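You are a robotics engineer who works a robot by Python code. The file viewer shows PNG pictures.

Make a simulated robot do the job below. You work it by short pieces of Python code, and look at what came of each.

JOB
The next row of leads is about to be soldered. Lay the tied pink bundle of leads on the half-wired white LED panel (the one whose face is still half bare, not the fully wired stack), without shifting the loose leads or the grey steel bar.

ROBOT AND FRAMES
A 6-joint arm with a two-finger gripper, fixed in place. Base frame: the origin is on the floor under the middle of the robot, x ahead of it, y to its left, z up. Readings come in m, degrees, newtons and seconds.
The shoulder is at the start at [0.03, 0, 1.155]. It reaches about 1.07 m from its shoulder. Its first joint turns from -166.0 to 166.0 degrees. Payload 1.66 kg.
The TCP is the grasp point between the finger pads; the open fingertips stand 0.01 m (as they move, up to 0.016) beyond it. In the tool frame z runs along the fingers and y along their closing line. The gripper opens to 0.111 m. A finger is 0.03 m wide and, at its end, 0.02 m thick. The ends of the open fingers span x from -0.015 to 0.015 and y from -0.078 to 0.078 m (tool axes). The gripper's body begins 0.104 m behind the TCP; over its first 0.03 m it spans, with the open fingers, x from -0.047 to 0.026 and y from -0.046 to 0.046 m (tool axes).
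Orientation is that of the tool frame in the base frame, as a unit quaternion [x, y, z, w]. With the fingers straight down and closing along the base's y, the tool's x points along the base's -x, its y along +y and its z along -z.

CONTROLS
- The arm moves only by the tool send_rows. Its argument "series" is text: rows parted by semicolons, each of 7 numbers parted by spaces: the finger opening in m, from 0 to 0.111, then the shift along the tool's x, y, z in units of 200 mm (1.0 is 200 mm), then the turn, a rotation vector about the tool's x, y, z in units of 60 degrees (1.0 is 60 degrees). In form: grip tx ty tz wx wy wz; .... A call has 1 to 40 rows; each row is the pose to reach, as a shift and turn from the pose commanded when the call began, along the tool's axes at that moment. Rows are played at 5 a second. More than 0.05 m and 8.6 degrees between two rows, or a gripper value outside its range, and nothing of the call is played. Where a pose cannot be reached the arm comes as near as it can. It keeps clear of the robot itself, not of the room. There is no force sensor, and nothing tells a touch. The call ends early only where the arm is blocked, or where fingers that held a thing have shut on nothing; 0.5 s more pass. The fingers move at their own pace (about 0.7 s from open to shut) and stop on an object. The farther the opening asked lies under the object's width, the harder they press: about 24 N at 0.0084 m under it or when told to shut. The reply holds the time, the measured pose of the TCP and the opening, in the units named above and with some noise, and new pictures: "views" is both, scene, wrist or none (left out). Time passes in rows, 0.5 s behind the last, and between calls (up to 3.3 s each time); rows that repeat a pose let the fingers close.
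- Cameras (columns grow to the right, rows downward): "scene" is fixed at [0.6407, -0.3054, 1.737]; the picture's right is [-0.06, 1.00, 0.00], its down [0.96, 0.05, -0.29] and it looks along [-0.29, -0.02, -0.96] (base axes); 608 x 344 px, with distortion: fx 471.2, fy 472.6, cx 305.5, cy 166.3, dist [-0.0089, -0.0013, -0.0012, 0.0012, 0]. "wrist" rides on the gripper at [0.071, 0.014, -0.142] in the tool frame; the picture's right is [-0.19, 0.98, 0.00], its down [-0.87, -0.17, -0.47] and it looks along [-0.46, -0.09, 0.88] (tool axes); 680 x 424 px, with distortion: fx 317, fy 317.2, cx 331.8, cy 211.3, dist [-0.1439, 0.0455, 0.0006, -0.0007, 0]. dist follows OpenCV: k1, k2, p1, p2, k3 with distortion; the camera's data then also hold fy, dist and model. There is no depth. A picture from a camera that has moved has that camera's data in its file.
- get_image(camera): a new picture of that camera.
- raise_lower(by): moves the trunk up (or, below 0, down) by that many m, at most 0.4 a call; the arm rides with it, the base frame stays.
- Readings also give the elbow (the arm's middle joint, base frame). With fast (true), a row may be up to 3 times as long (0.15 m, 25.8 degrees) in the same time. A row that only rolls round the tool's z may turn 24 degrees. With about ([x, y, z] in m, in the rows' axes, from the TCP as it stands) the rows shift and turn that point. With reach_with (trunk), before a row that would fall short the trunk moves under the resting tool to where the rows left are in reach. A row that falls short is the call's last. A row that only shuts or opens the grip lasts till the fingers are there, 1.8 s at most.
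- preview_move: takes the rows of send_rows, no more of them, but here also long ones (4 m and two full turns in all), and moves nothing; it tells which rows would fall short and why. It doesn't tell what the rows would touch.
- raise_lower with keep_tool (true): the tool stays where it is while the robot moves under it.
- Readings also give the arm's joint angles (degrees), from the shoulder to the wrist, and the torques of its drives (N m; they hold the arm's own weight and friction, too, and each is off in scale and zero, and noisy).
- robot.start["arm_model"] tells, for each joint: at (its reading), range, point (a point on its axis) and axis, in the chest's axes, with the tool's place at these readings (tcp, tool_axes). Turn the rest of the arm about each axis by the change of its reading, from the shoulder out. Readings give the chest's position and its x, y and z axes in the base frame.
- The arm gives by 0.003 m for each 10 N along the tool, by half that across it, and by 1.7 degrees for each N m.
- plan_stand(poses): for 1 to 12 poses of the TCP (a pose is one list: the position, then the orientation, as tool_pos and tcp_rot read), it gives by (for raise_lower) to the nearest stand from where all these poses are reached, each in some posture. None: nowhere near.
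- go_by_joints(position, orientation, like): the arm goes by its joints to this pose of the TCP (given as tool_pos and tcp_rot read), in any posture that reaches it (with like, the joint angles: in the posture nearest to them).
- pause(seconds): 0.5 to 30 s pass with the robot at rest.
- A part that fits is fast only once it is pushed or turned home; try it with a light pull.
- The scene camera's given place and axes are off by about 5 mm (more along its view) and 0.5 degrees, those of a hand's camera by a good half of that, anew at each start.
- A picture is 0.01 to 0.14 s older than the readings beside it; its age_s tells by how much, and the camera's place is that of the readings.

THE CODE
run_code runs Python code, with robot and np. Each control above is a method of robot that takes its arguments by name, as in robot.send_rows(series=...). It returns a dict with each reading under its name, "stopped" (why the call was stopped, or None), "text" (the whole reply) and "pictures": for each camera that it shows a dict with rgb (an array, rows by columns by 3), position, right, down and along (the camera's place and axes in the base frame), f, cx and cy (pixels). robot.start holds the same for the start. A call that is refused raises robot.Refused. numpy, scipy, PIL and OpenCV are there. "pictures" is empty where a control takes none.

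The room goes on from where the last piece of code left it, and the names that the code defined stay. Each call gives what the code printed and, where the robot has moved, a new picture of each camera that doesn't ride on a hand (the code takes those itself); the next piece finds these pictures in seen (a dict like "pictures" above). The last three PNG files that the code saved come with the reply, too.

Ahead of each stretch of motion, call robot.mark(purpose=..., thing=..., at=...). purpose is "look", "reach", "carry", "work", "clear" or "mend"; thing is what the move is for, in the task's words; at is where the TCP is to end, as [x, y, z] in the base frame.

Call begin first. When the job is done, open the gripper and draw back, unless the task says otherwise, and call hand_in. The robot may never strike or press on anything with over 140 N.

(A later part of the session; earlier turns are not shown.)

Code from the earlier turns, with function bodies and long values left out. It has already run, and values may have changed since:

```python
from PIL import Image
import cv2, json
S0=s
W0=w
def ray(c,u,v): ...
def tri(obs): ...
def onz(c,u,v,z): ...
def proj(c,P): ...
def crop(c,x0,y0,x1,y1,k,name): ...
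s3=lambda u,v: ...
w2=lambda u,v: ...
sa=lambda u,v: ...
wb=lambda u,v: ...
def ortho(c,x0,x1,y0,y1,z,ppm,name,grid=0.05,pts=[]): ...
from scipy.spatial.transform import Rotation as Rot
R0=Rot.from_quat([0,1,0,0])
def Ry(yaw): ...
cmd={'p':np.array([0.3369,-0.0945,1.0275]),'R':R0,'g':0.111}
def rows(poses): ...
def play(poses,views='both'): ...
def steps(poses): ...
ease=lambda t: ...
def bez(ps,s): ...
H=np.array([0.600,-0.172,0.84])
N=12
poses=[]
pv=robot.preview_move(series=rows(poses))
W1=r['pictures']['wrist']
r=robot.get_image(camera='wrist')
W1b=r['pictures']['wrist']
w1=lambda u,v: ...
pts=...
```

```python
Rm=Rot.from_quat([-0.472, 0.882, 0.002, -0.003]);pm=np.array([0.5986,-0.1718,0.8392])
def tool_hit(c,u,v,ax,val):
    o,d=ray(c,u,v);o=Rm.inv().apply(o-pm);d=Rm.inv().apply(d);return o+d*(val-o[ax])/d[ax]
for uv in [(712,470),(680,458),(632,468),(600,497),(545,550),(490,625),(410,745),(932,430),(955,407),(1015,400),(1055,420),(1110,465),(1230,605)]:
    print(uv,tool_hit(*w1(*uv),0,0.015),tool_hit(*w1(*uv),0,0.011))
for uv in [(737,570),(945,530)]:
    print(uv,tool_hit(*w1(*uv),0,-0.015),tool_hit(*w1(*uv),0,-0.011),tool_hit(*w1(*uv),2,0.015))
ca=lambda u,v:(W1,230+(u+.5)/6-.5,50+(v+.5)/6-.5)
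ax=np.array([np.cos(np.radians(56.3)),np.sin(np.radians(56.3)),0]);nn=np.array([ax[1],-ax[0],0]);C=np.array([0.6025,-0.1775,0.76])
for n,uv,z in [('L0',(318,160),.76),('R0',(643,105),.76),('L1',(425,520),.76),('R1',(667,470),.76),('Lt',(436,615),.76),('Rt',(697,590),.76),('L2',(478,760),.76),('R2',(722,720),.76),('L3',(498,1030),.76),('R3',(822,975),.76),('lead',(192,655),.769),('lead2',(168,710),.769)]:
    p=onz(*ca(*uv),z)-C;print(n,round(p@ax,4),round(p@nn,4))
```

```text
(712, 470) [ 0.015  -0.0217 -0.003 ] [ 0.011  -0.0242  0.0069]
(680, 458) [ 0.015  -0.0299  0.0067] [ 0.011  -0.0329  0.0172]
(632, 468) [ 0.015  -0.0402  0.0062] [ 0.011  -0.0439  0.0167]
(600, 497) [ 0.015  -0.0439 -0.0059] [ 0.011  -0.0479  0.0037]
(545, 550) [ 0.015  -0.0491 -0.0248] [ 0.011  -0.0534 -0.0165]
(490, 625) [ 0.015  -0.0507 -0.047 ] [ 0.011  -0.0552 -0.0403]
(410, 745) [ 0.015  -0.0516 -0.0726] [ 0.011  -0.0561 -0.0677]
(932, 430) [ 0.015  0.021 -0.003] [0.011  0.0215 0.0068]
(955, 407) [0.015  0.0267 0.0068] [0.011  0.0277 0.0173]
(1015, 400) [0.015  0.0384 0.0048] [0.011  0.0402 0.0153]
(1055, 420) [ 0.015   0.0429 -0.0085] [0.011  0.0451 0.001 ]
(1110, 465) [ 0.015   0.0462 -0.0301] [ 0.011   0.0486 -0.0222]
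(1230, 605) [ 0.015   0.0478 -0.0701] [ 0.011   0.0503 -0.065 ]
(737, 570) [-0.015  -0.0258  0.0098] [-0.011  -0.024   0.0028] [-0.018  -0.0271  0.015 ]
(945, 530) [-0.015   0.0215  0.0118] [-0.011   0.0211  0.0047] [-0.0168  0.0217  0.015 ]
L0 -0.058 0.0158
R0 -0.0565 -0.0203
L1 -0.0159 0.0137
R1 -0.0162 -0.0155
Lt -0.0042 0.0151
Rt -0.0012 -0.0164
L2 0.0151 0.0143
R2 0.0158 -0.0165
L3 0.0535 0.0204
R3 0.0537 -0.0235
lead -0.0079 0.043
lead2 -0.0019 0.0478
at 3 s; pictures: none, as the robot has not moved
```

```python
G=np.array([0.6003,-0.1753,0.7695])
N=5;poses=[];p0=cmd['p'].copy()
for i in range(1,N+1):
    s=ease(i/N)
    poses.append((0.040,bez([p0,[G[0],G[1],0.815],G],s),Ry(56.3)))
r=play(poses);W2=r['pictures']['wrist']
Image.fromarray(W2['rgb']).resize((1700,1060),Image.LANCZOS).save('w1.png')
```

```text
t: 4.5
tool_pos: [0.6008, -0.1753, 0.7688]
tcp_rot: [-0.472, 0.882, 0.002, -0.003]
grip_width: 0.0405
joint angles: [17.1, 63.3, 0.0, 151.8, 0.0, 90.2, -73.2]
joint torques: [-0.25, -27.06, 0.14, -5.45, -0.08, -0.06, -0.05]
elbow: [0.3491, -0.0969, 1.3243]
joints allow a turn about the tool's z of: [240.0, -90.0]
trunk travel left (down, up): [-0.153, 0.437]
chest position: [0.0007, 0.0, 1.1554]
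chest axes: [[1.0, 0.0, -0.0002], [0.0, 1.0, 0.0001], [0.0002, -0.0001, 1.0]]
at 4 s; pictures: scene, w1.png
```

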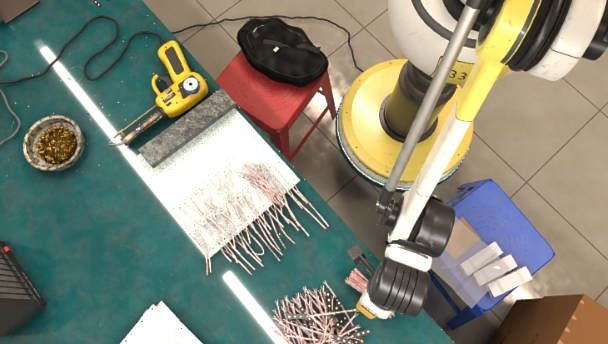

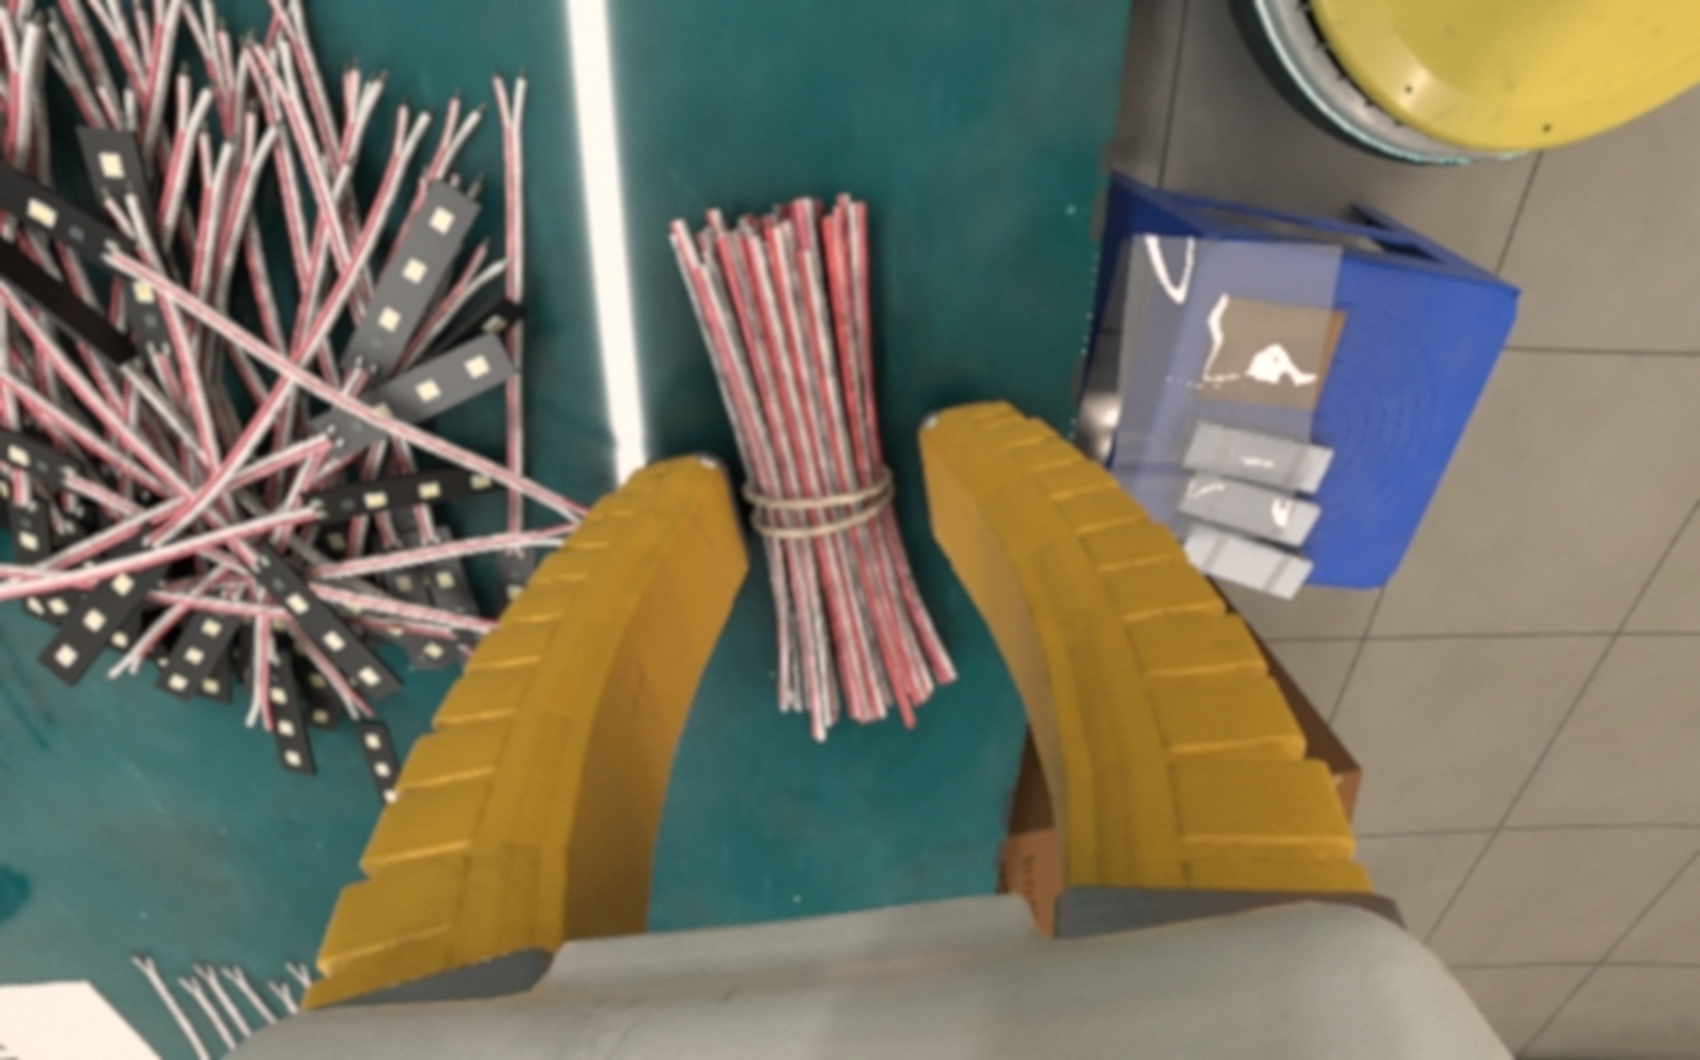

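```python
w2_=lambda u,v:(W2,(u+.5)/2.5-.5,(v+.5)/2.5-.5)
for n,a,b in [('speck',(962,176),(1071,210)),('speck b',(796,741),(798,898)),('led',(547,179),(441,219)),('led',(570,285),(478,367)),('lowled',(401,602),(293,757)),('lowled',(458,600),(373,741)),('tipL',(713,182),(679,222)),('tipR',(828,166),(844,196)),('tip far',(812,575),(820,738)),('tip far2',(881,568),(910,725))]:
    print(n,*tri([w1(*a),w2_(*b)]))
```

```text
speck [ 0.5365 -0.1996  0.8191] [0.001, 0.001]
speck b [ 0.7077 -0.0803  0.7535] [0.0012, 0.0012]
led [ 0.6131 -0.2683  0.7529] [0.001, 0.001]
led [ 0.628  -0.2444  0.7625] [0.0011, 0.0011]
lowled [ 0.7484 -0.2235  0.7694] [0.0013, 0.0013]
lowled [ 0.749  -0.2087  0.7512] [0.0013, 0.0013]
tipL [ 0.5815 -0.234   0.7538] [0.0013, 0.0013]
tipR [ 0.5545 -0.2177  0.802 ] [0.0007, 0.0007]
tip far [ 0.6404 -0.1374  0.7751] [0.0012, 0.0012]
tip far2 [ 0.6252 -0.1228  0.7714] [0.0011, 0.0011]
at 4 s; pictures: none, as the robot has not moved
```

```python
from scipy.optimize import least_squares
def adj(c,rv,dp=(0,0,0)):
    R=Rot.from_rotvec(rv);d=dict(c)
    for k in('right','down','along'):d[k]=R.apply(c[k])
    d['position']=c['position']+np.array(dp);return d
def refine(c,u,v,sg=1,rad=2):
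    g=cv2.GaussianBlur(c['rgb'].astype(np.float32).mean(2),(0,0),0.8)*sg
    big=cv2.resize(cv2.getRectSubPix(g,(2*rad+1,2*rad+1),(float(u),float(v))),None,fx=15,fy=15,interpolation=cv2.INTER_CUBIC)
    j,i=np.unravel_index(big.argmax(),big.shape);return u+(i+.5)/15-.5-rad,v+(j+.5)/15-.5-rad
M=[('speck',(962,176),(1071,210),1),('speck b',(796,741),(798,898),1),('speck c',(902,771),(930,930),0),('led',(547,179),(441,219),1),('led',(570,285),(478,367),1),('led',(319,141),(111,165),1),('lowled',(401,602),(293,757),1),('lowled',(458,600),(373,741),1),('tipL',(713,182),(679,222),0),('tipR',(828,166),(844,196),0),('tip far',(812,575),(820,738),0),('tip far2',(881,568),(910,725),0),('bolt',(1352,89),(1409,90),-1),('bolt',(1478,125),(1547,128),-1)]
M=[m for m in M if m[0]!='speck c']
O=[]
for n,a,b,sg in M:
    a=w1(*a)[1:];b=w2_(*b)[1:]
    if sg and 'led'!=n: a=refine(W1,*a,sg);b=refine(W2,*b,sg)
    O.append((n,a,b))
def res(x):
    c=adj(W2,x[:3],x[3:6]);out=list(x[:3]/0.005*0.3)+list(x[3:6]/0.0005*0.3)
    for (n,a,b),z in zip(O,x[6:]):
        out+=list(proj(c,onz(W1,*a,z))[0]-b)
        if n=='bolt':out.append((z-0.08)/0.05*0.3)
        else: out.append((z-0.76)/0.03*0.3)
    out.append((x[6]-x[7])/0.001*.3)
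    return out
f=least_squares(res,[0]*6+[0.08 if o[0]=='bolt' else 0.76 for o in O])
print(np.degrees(f.x[:3]),f.x[3:6],np.abs(f.fun).max())
for o,z in zip(O,f.x[6:]):print(o[0],round(z,4))
```

```text
[ 0.1041 -0.543   0.3429] [ 0.0008 -0.0036  0.0012] 6.550230625791528
speck 0.7896
speck b 0.7715
led 0.7805
led 0.7816
led 0.7778
lowled 0.7818
lowled 0.7644
tipL 0.7852
tipR 0.7467
tip far 0.778
tip far2 0.7723
bolt 0.1261
bolt 0.1419
at 4 s; pictures: none, as the robot has not moved
```

```python
O[0]=('speck',refine(W1,*ca(995,122)[1:]),O[0][2])
f=least_squares(res,[0]*6+[0.08 if o[0]=='bolt' else 0.76 for o in O],loss='soft_l1',f_scale=0.5)
print(np.degrees(f.x[:3]),f.x[3:6],np.abs(f.fun).max())
for i,(o,z) in enumerate(zip(O,f.x[6:])):print(o[0],round(z,4),f.fun[6+3*i:8+3*i])
print('speck',tri([sa(604,65),(W1,*O[0][1])]),tri([sa(604,65),(W2,*O[0][2])]))
```

```text
[-0.4994 -0.2459 -0.1418] [-0.0001 -0.0009 -0.    ] 0.5589710894294422
speck 0.7476 [0.339  0.0964]
speck b 0.7483 [ 0.4019 -0.1638]
led 0.7645 [-0.022  -0.0679]
led 0.7683 [0.2292 0.2833]
led 0.7702 [-0.0098 -0.1433]
lowled 0.7722 [0.0794 0.0552]
lowled 0.753 [0.2829 0.1695]
tipL 0.7606 [-0.3971 -0.5251]
tipR 0.7524 [-0.135   0.0379]
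tip far 0.7699 [-0.4662 -0.0044]
tip far2 0.7646 [-0.2363  0.0265]
bolt 0.1074 [-0.0413  0.1736]
bolt 0.1051 [-0.0313  0.0042]
speck (array([ 0.5172, -0.1681,  0.6674]), [0.0011, 0.0011]) (array([ 0.5234, -0.176 ,  0.7316]), [0.0002, 0.0002])
at 4 s; pictures: none, as the robot has not moved
```

```python
r=play([(0.018,cmd['p'],cmd['R'])]);W3=r['pictures']['wrist']
Image.fromarray(W3['rgb']).resize((1700,1060),Image.LANCZOS).save('w1.png')
```

```text
t: 5.9
tool_pos: [0.6002, -0.1757, 0.7714]
tcp_rot: [-0.472, 0.882, 0.003, -0.002]
grip_width: 0.0259
joint angles: [17.1, 63.1, 0.0, 151.6, 0.1, 90.3, -73.3]
joint torques: [-0.48, -25.87, 0.02, -4.9, -0.04, 0.0, -0.02]
elbow: [0.3484, -0.0974, 1.3265]
joints allow a turn about the tool's z of: [240.0, -90.0]
trunk travel left (down, up): [-0.153, 0.437]
chest position: [0.0003, 0.0001, 1.1554]
chest axes: [[1.0, 0.0, 0.0002], [0.0, 1.0, 0.0], [-0.0002, 0.0, 1.0]]
at 6 s; pictures: scene, w1.png
```

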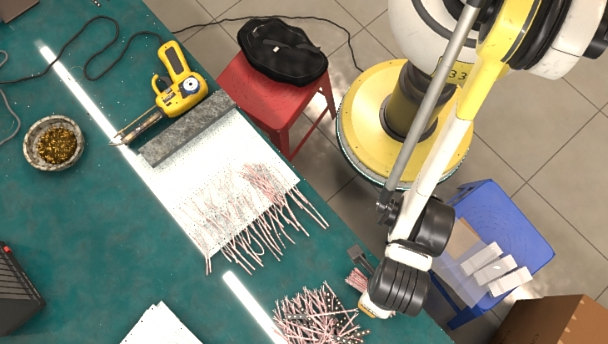

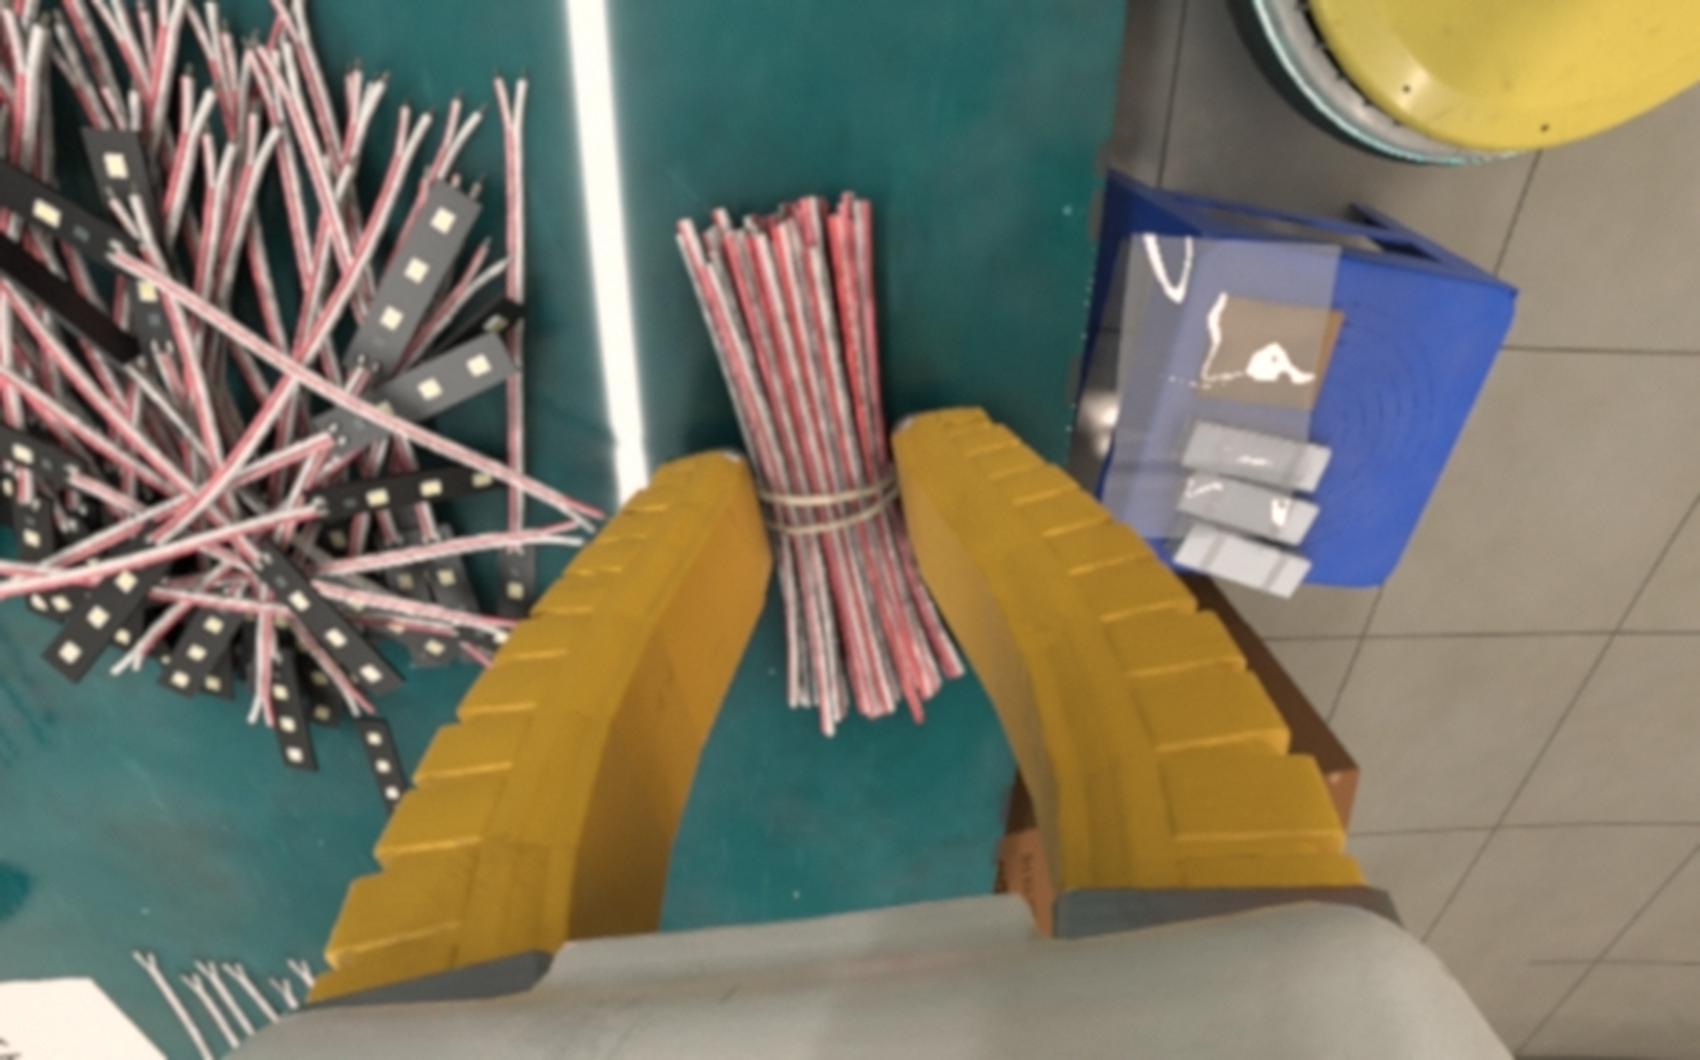

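```python
robot.mark(purpose='carry',thing='tied pink bundle of leads',at=[0.335,-0.541,0.774])
p0=cmd['p'].copy();N=4
poses=[(0.018,p0+np.array([-0.004*ease(i/N)**2,0,0.05*ease(i/N)]),cmd['R']) for i in range(1,N+1)]
r=play(poses);W4=r['pictures']['wrist']
Image.fromarray(W4['rgb']).resize((1700,1060),Image.LANCZOS).save('w1.png')
```

```text
t: 6.8
tool_pos: [0.5975, -0.1745, 0.812]
tcp_rot: [-0.472, 0.882, 0.002, -0.002]
grip_width: 0.019
joint angles: [17.1, 57.4, 0.0, 148.7, 0.0, 90.2, -73.3]
joint torques: [0.03, -25.89, 0.03, -5.51, -0.04, -0.13, -0.08]
elbow: [0.3296, -0.0923, 1.3616]
joints allow a turn about the tool's z of: [240.0, -90.0]
trunk travel left (down, up): [-0.153, 0.437]
chest position: [0.0001, 0.0002, 1.1555]
chest axes: [[1.0, 0.0, 0.0004], [0.0, 1.0, -0.0001], [-0.0004, 0.0001, 1.0]]
stopped in row 4: the held thing left the tool; the commanded pose is now the measured one
at 7 s; pictures: scene, w1.png
```

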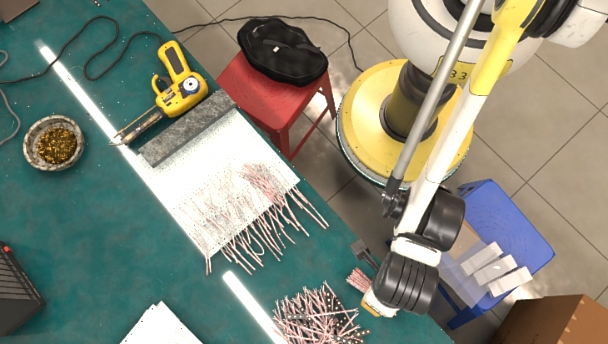

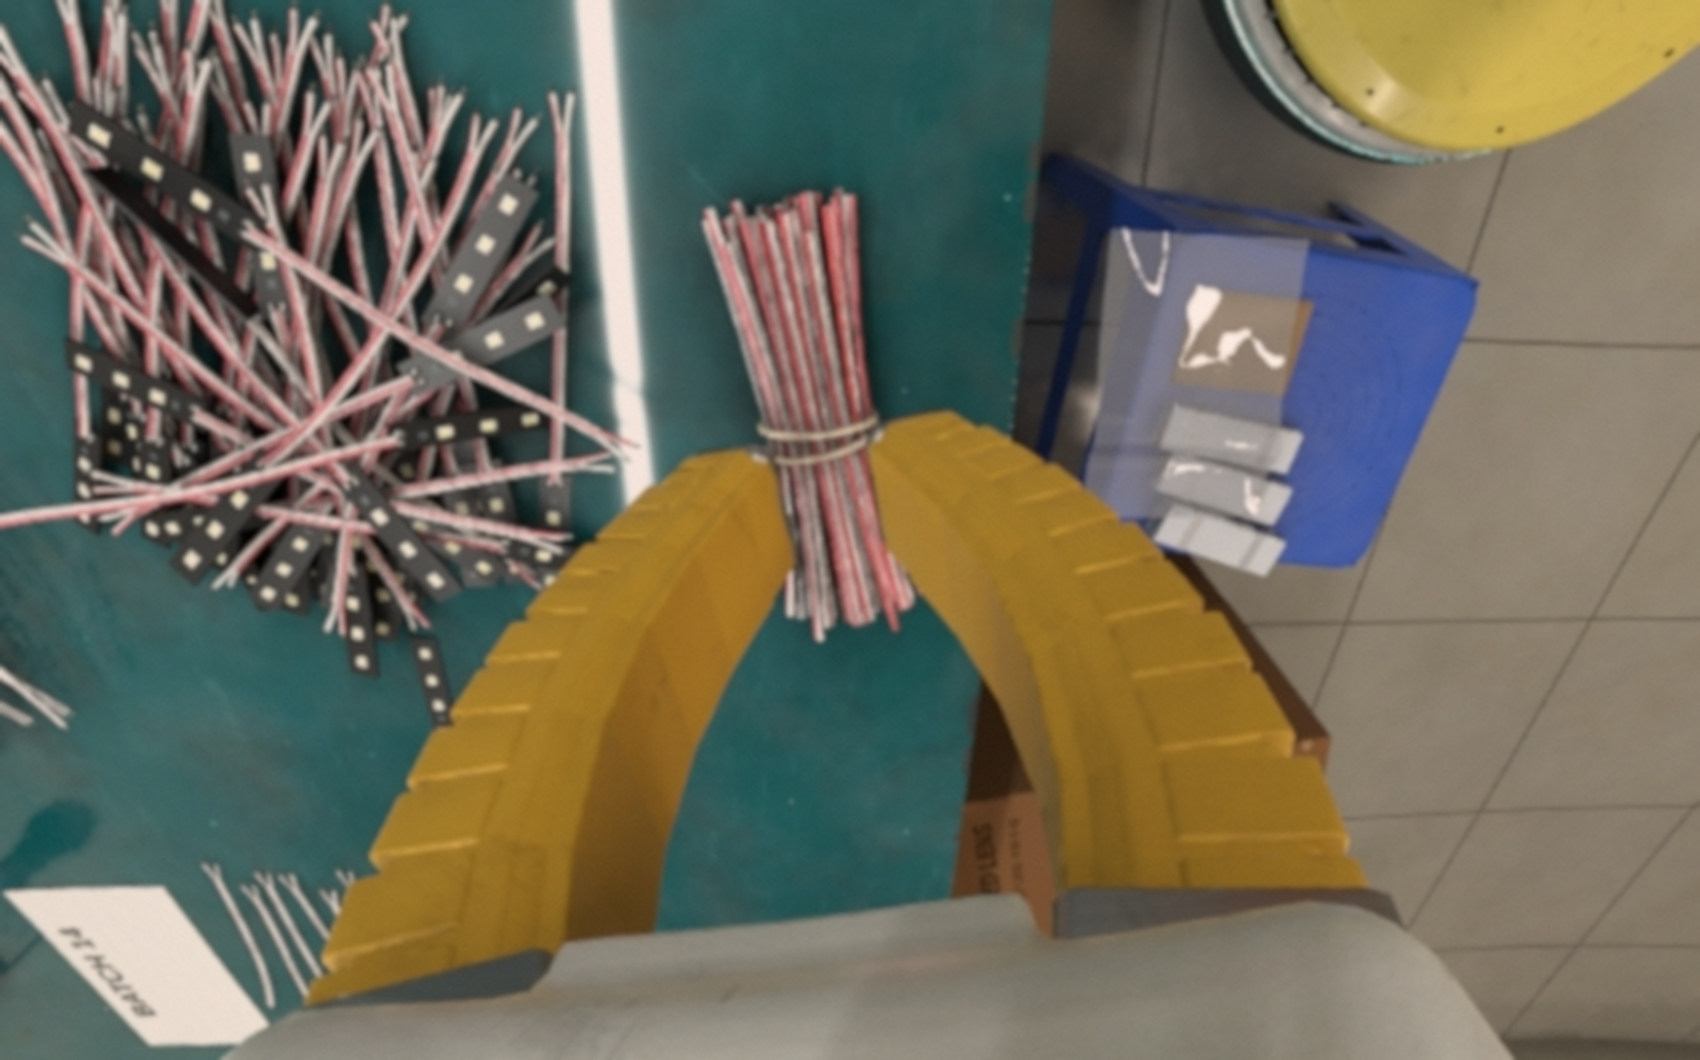

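```python
cmd.update(p=np.array(r['tool_pos']),R=Rot.from_quat(r['tcp_rot']));print(r['tool_pos'],r['tcp_rot'])
cams=[W1,W2,W3,W4]
T=[('speck',1,[(989,176),(1071,210),(1067,210),(1007,197)]),
('speck b',1,[(796,741),(798,898),(797,894),(791,801)]),
('speck c',1,[(902,771),None,None,(908,831)]),
('speck d',1,[(899,350),None,None,(904,390)]),
('led',0,[(547,179),(441,219),(443,219),(509,203)]),
('led',0,[(570,285),(478,367),(479,365),(535,320)]),
('led',0,[(319,141),(111,165),(116,166),(252,161)]),
('lowled',0,[(401,602),(293,757),(295,754),(361,661)]),
('lowled',0,[(458,600),(373,741),(374,738),(425,653)]),
('bolt',-1,[(1352,89),(1409,90),(1406,89),(1370,92)]),
('bolt',-1,[(1478,125),(1547,128),(1544,128),(1500,129)])]
OB=[]
for n,sg,L in T:
    o=[]
    for c,uv in zip(cams,L):
        if uv is None:o.append(None);continue
        a=((uv[0]+.5)/2.5-.5,(uv[1]+.5)/2.5-.5)
        if sg:a=refine(c,*a,sg)
        o.append(np.array(a))
    OB.append(o)
def res2(x):
    out=[];cs=[]
    for i,c in enumerate(cams):
        y=x[6*i:6*i+6];cs.append(adj(c,y[:3],y[3:]));out+=list(y[:3]/0.004)+list(y[3:]/0.0004)
    for j,o in enumerate(OB):
        P=x[24+3*j:27+3*j]
        for c,uv in zip(cs,o):
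            if uv is not None:out+=list((proj(c,P)[0]-uv)/0.3)
    for j in(1,2,3):out.append((x[26+3*j]-x[26])/0.0005)
    return out
x0=[0]*24
for (n,_,_),o in zip(T,OB):x0+=list(onz(W1,*o[0],0.1 if n=='bolt' else 0.755))
f=least_squares(res2,x0,loss='soft_l1',x_scale=0.001)
print(np.abs(f.fun).max());print(f.x[:24].reshape(4,6))
cov=np.linalg.inv(f.jac.T@f.jac)
for j,t in enumerate(T):print(t[0],f.x[24+3*j:27+3*j],round(np.sqrt(cov[26+3*j,26+3*j]),4))
W4a=adj(W4,f.x[18:21],f.x[21:24]);W1a=adj(W1,f.x[0:3],f.x[3:6]);W2a=adj(W2,f.x[6:9],f.x[9:12])
q=lambda c,u,v:(c,(u+.5)/2.5-.5,(v+.5)/2.5-.5)
for n,a,b in [('tie top',(812,386),(818,502)),('tie top2',(812,404),(820,530)),('tieL',(756,381),(744,490)),('tieR',(866,375),(893,482)),('tipL',(713,182),(679,222)),('tip far',(812,575),(820,738)),('tip far2',(881,568),(910,725))]:
    print(n,*tri([q(W1a,*a),q(W2a,*b)]))
for n,uv in [('tipL',(709,209)),('tipR',(855,195)),('tieL',(758,430)),('tieR',(879,423)),('far',(819,640)),('far2',(896,630))]:
    p=onz(*q(W4a,*uv),0.758)-C;print(n,round(p@ax,4),round(p@nn,4))
for n,uv in [('tipL',(679,222)),('tipR',(863,203)),('tieL',(744,490)),('tieR',(893,482)),('far',(820,738)),('far2',(910,725))]:
    p=onz(*q(W2a,*uv),0.758)-C;print('before',n,round(p@ax,4),round(p@nn,4))
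crop(W3,250,140,410,270,7,'a.png');crop(S0,390,70,520,150,10,'b.png')
```

```text
[0.5975, -0.1745, 0.812] [-0.472, 0.882, 0.002, -0.002]
1.8802459097566744
[[ 0.004   0.0011  0.0016  0.0001  0.0006 -0.0002]
 [-0.0026 -0.0012 -0.001   0.0001 -0.0003  0.0003]
 [-0.001  -0.0028 -0.0003  0.0002  0.0002 -0.0008]
 [ 0.002   0.0036 -0.0003 -0.0005 -0.0005  0.0006]]
speck [ 0.5263 -0.1819  0.7507] 0.0024
speck b [ 0.7106 -0.0777  0.7507] 0.0024
speck c [ 0.6925 -0.0353  0.7507] 0.0024
speck d [ 0.5781 -0.1631  0.7507] 0.0024
led [ 0.6093 -0.2652  0.7643] 0.0027
led [ 0.6255 -0.2435  0.7683] 0.0026
led [ 0.6411 -0.3144  0.7697] 0.0022
lowled [ 0.7453 -0.223   0.7722] 0.0023
lowled [ 0.7458 -0.2086  0.7542] 0.0026
bolt [0.1486 0.1038 0.1672] 0.0459
bolt [0.0643 0.2242 0.1675] 0.0446
tie top [ 0.6007 -0.1768  0.7662] [0.0001, 0.0001]
tie top2 [ 0.6028 -0.1743  0.7722] [0.0001, 0.0001]
tieL [ 0.6129 -0.1875  0.7583] [0.0002, 0.0002]
tieR [ 0.589  -0.1662  0.7579] [0.0, 0.0]
tipL [ 0.5804 -0.2333  0.7601] [0.0002, 0.0002]
tip far [ 0.6424 -0.1351  0.7716] [0.0002, 0.0002]
tip far2 [ 0.6274 -0.1194  0.7667] [0.0001, 0.0001]
tipL -0.0572 0.0101
tipR -0.0535 -0.0242
tieL -0.0004 0.0115
tieR 0.0038 -0.0201
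far 0.0691 0.0091
far2 0.0701 -0.0144
before tipL -0.0584 0.0129
before tipR -0.0549 -0.0211
before tieL -0.0024 0.0141
before tieR 0.0019 -0.0175
before far 0.0699 0.0121
before far2 0.07 -0.0113
at 7 s; pictures: a.png, b.png
```

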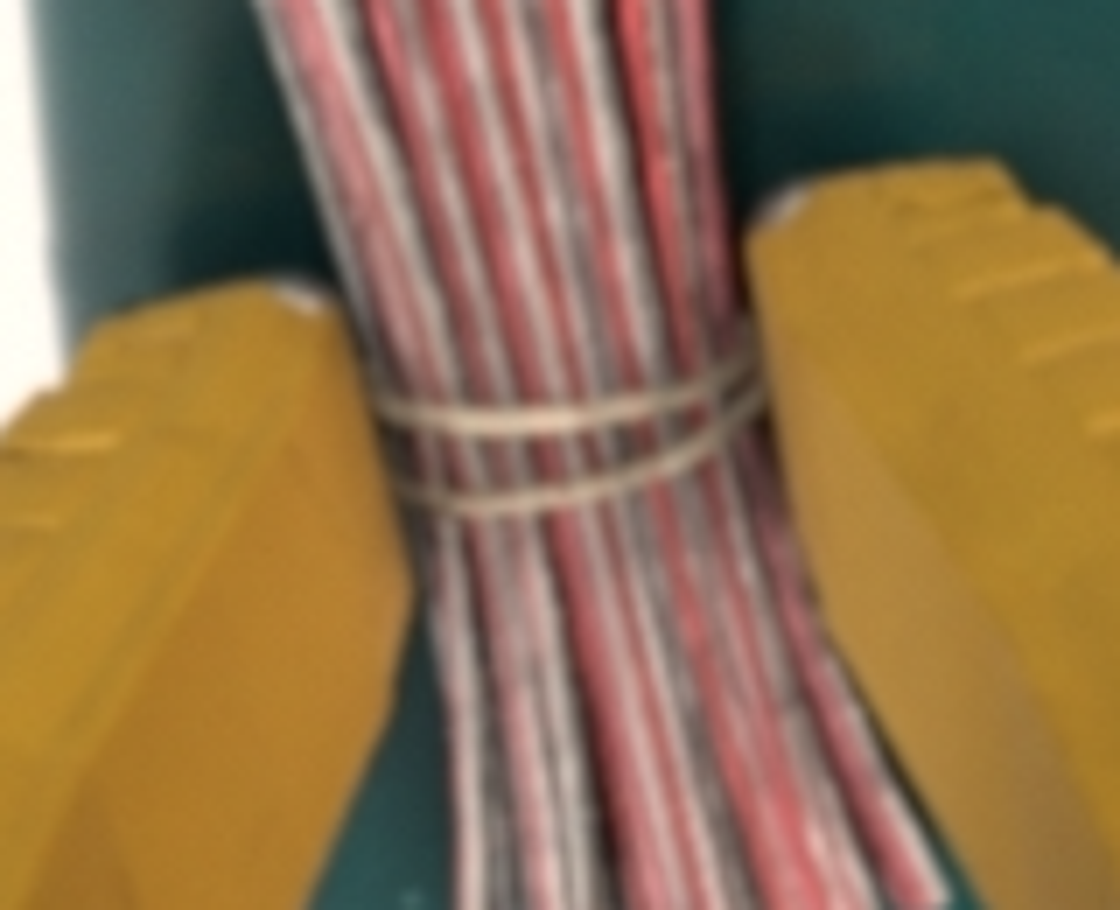

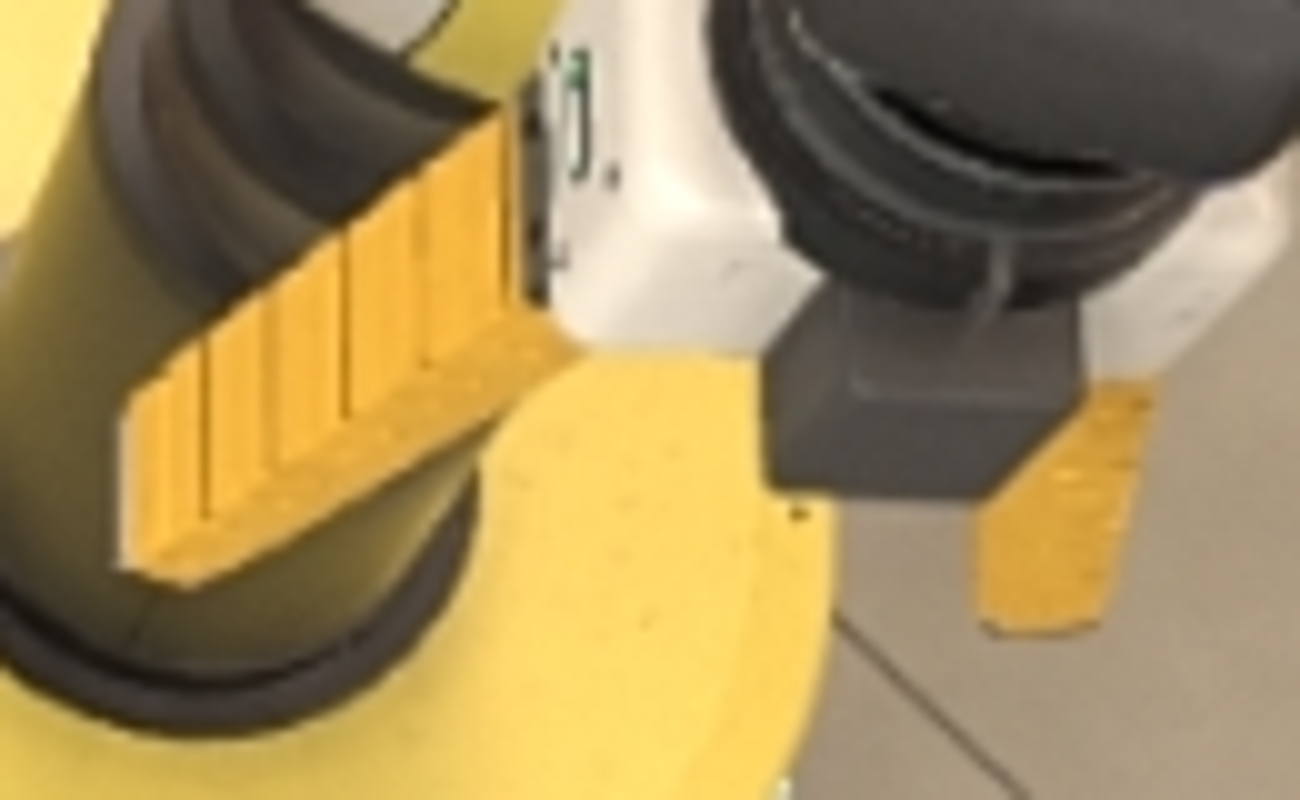

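```python
G=C-0.004*nn+0.001*ax;G[2]=0.7622;print(G)
robot.mark(purpose='mend',thing='tied pink bundle of leads',at=[float(v) for v in G])
N=7;poses=[];p0=cmd['p'].copy()
for i in range(1,N+1):
    s=ease(i/N)
    poses.append((0.040,bez([p0,[G[0],G[1],0.79],G],s),Ry(56.3)))
r=play(poses);W5=r['pictures']['wrist']
Image.fromarray(W5['rgb']).resize((1700,1060),Image.LANCZOS).save('w1.png')
```

```text
[ 0.5997 -0.1744  0.7622]
t: 8.6
tool_pos: [0.5994, -0.1748, 0.7648]
tcp_rot: [-0.471, 0.882, 0.0, 0.0]
grip_width: 0.0415
joint angles: [17.0, 63.8, 0.0, 152.3, 0.0, 90.0, -73.2]
joint torques: [-0.23, -23.32, 0.14, -3.74, -0.13, 0.28, -0.01]
elbow: [0.3513, -0.0962, 1.3228]
joints allow a turn about the tool's z of: [240.0, -100.0]
trunk travel left (down, up): [-0.153, 0.437]
chest position: [0.0003, 0.0007, 1.1555]
chest axes: [[1.0, 0.0, 0.0006], [0.0, 1.0, -0.0002], [-0.0006, 0.0002, 1.0]]
at 9 s; pictures: scene, w1.png
```

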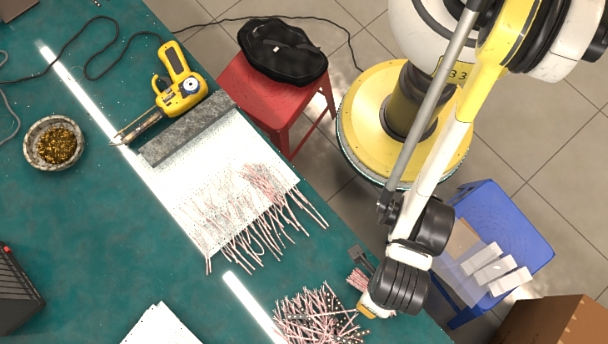

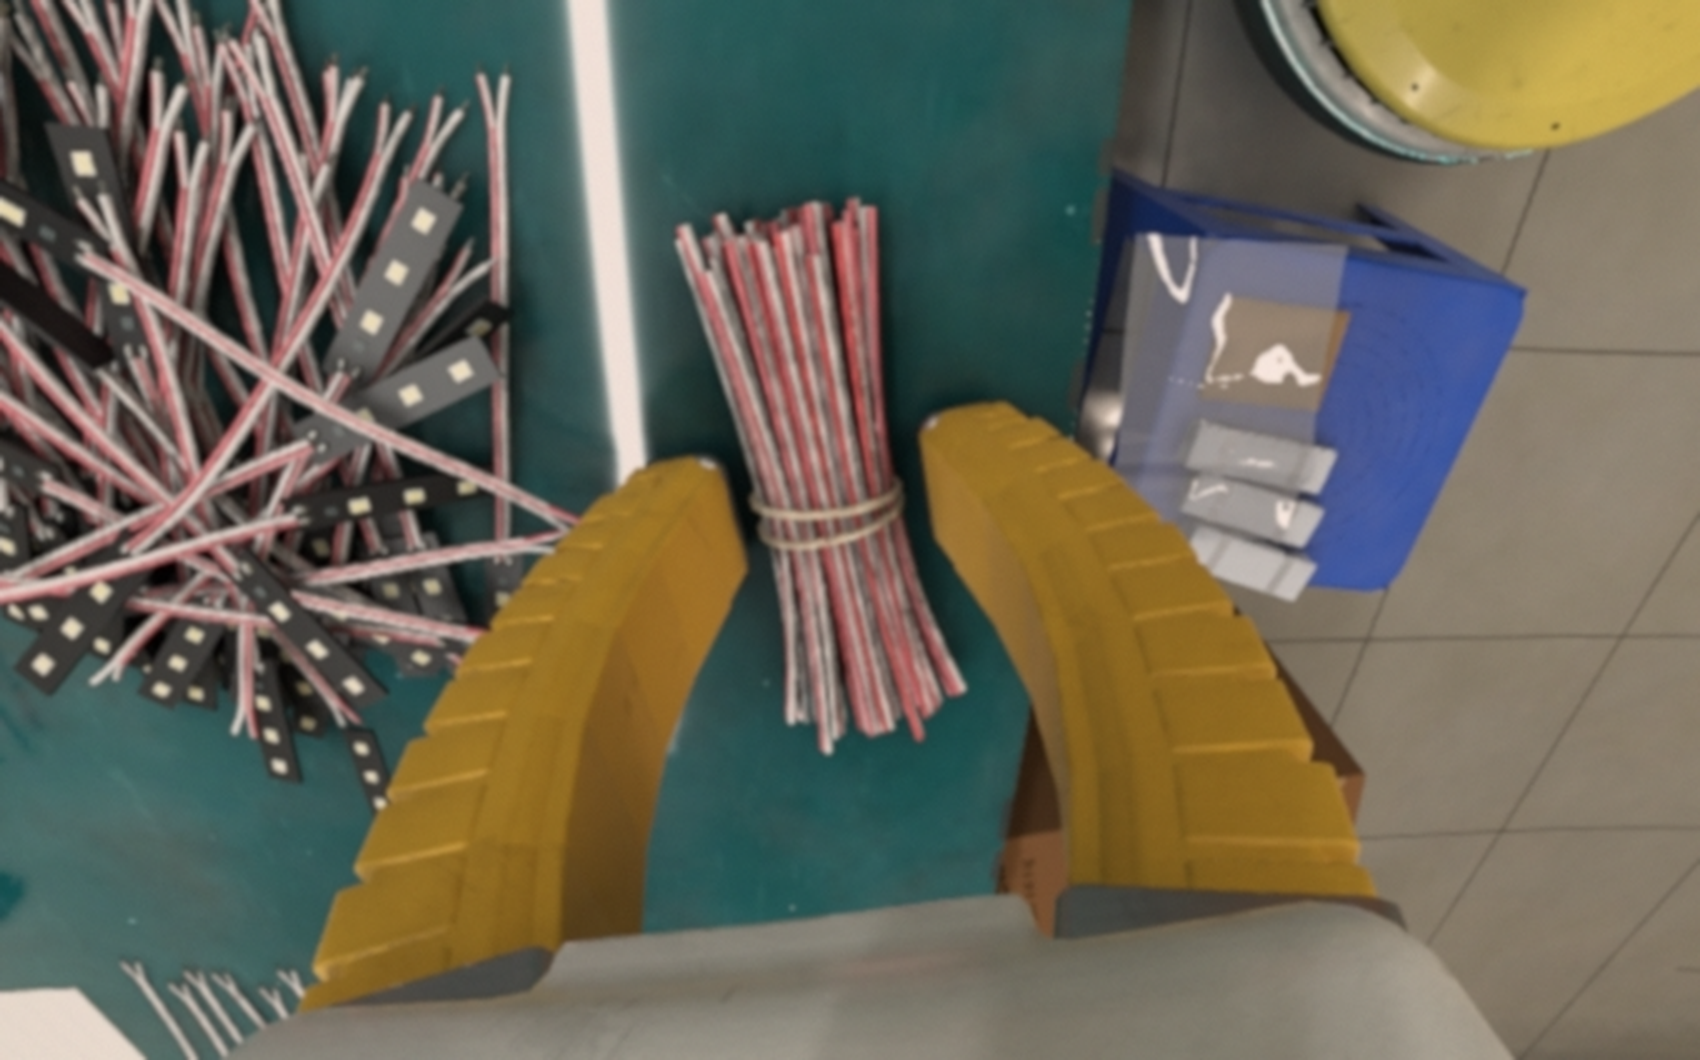

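```python
r=play([(0.022,cmd['p'],cmd['R'])]);W6=r['pictures']['wrist']
Image.fromarray(W6['rgb']).resize((1700,1060),Image.LANCZOS).save('w1.png')
crop(W6,250,140,410,270,7,'a.png')
```

```text
t: 10.0
tool_pos: [0.5985, -0.1746, 0.7651]
tcp_rot: [-0.472, 0.882, 0.002, 0.001]
grip_width: 0.0317
joint angles: [17.0, 63.7, 0.0, 152.5, 0.2, 90.0, -73.2]
joint torques: [1.29, -23.09, -0.06, -3.64, -0.58, -0.04, -0.04]
elbow: [0.3513, -0.0962, 1.3228]
joints allow a turn about the tool's z of: [240.0, -100.0]
trunk travel left (down, up): [-0.153, 0.437]
chest position: [0.0003, 0.0008, 1.1553]
chest axes: [[1.0, 0.0, 0.0006], [0.0, 1.0, -0.0003], [-0.0006, 0.0003, 1.0]]
at 10 s; pictures: scene, w1.png, a.png
```

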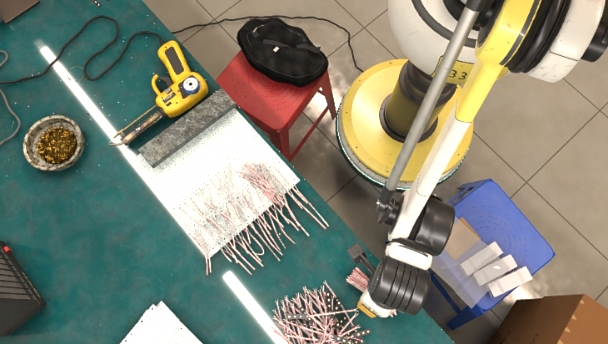

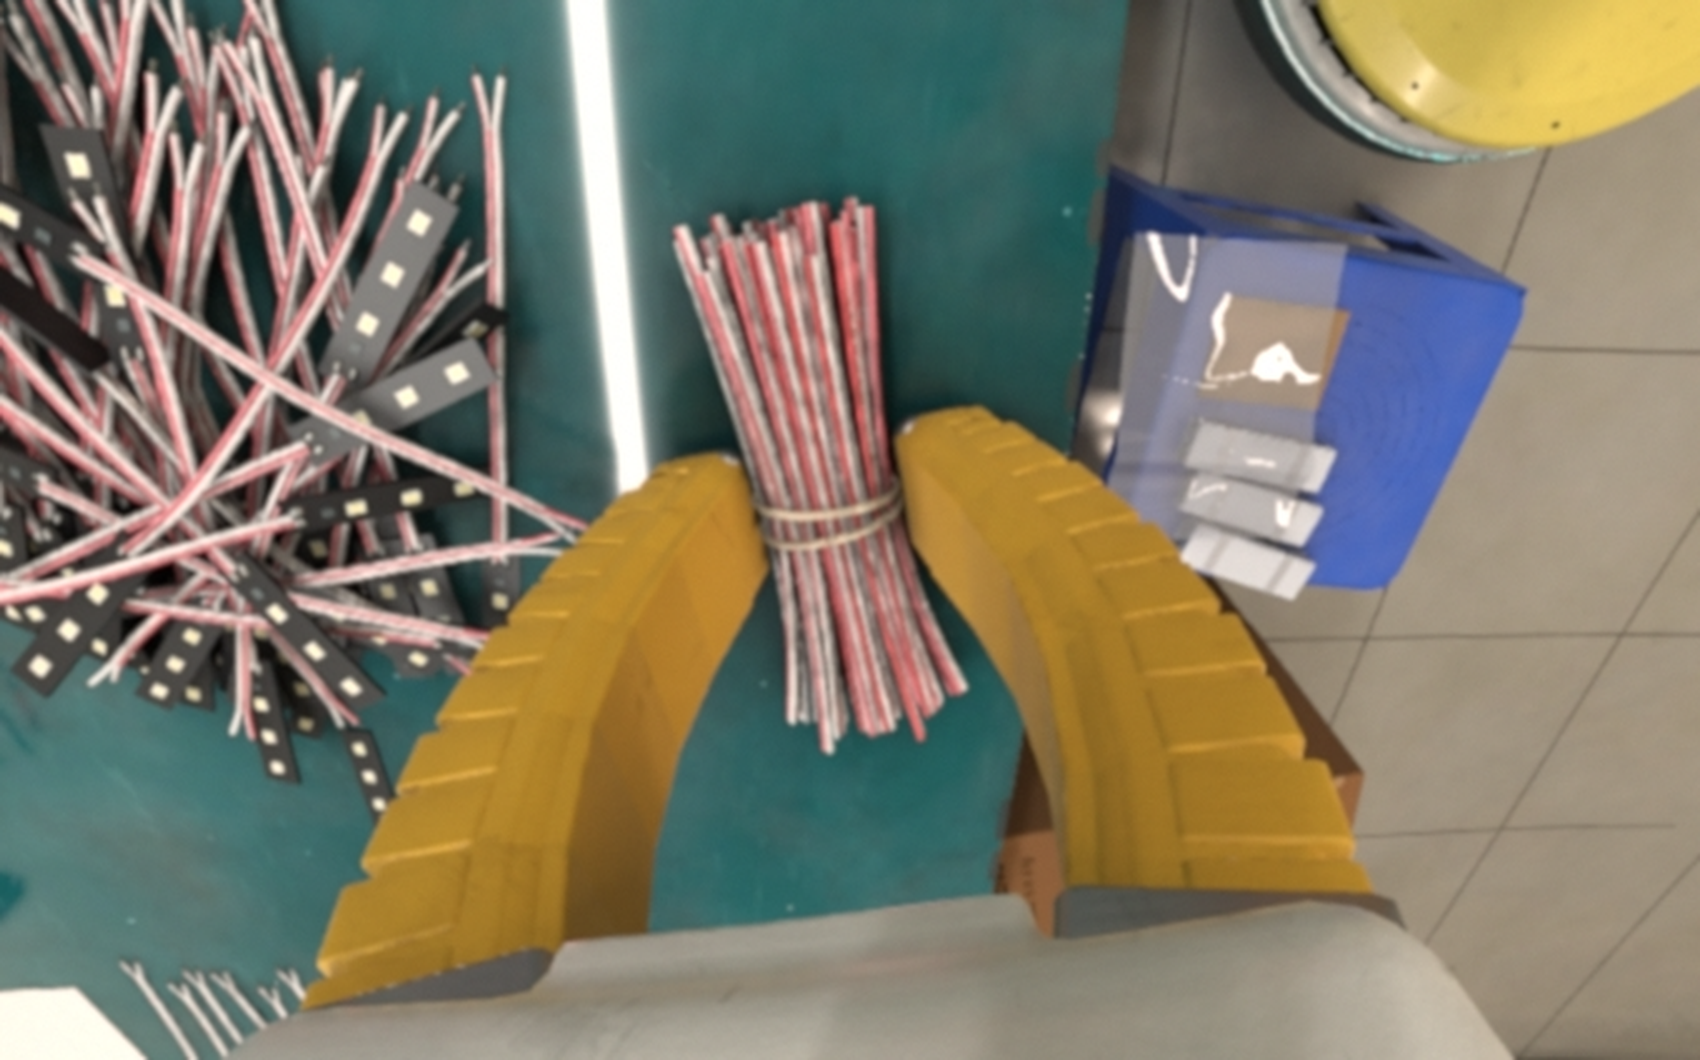

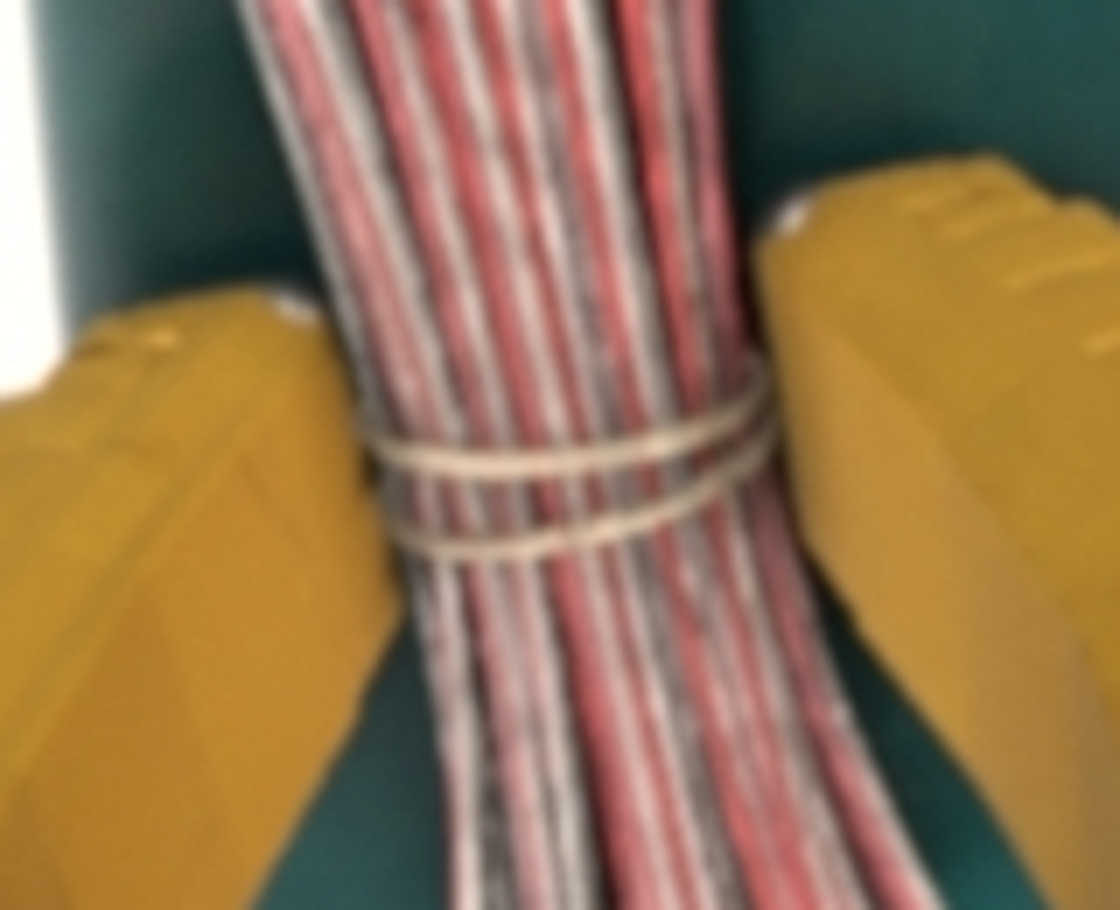

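```python
robot.mark(purpose='carry',thing='tied pink bundle of leads',at=[0.335,-0.541,0.769])
p0=cmd['p'].copy();N=4
poses=[(0.022,p0+np.array([-0.003*ease(i/N)**2,0,0.036*ease(i/N)]),cmd['R']) for i in range(1,N+1)]
r=play(poses);W7=r['pictures']['wrist']
Image.fromarray(W7['rgb']).resize((1700,1060),Image.LANCZOS).save('w1.png')
crop(W7,250,140,410,270,7,'a.png')
```

```text
t: 11.3
tool_pos: [0.5967, -0.1748, 0.7973]
tcp_rot: [-0.472, 0.882, 0.001, 0.001]
grip_width: 0.03
joint angles: [17.1, 58.9, 0.0, 150.2, 0.1, 89.9, -73.3]
joint torques: [0.1, -26.34, 0.15, -5.87, 0.03, 0.06, -0.05]
elbow: [0.3365, -0.0924, 1.3487]
joints allow a turn about the tool's z of: [240.0, -100.0]
trunk travel left (down, up): [-0.153, 0.437]
chest position: [0.0004, -0.0001, 1.1562]
chest axes: [[1.0, 0.0, -0.0001], [0.0, 1.0, 0.0], [0.0001, 0.0, 1.0]]
at 11 s; pictures: scene, w1.png, a.png
```

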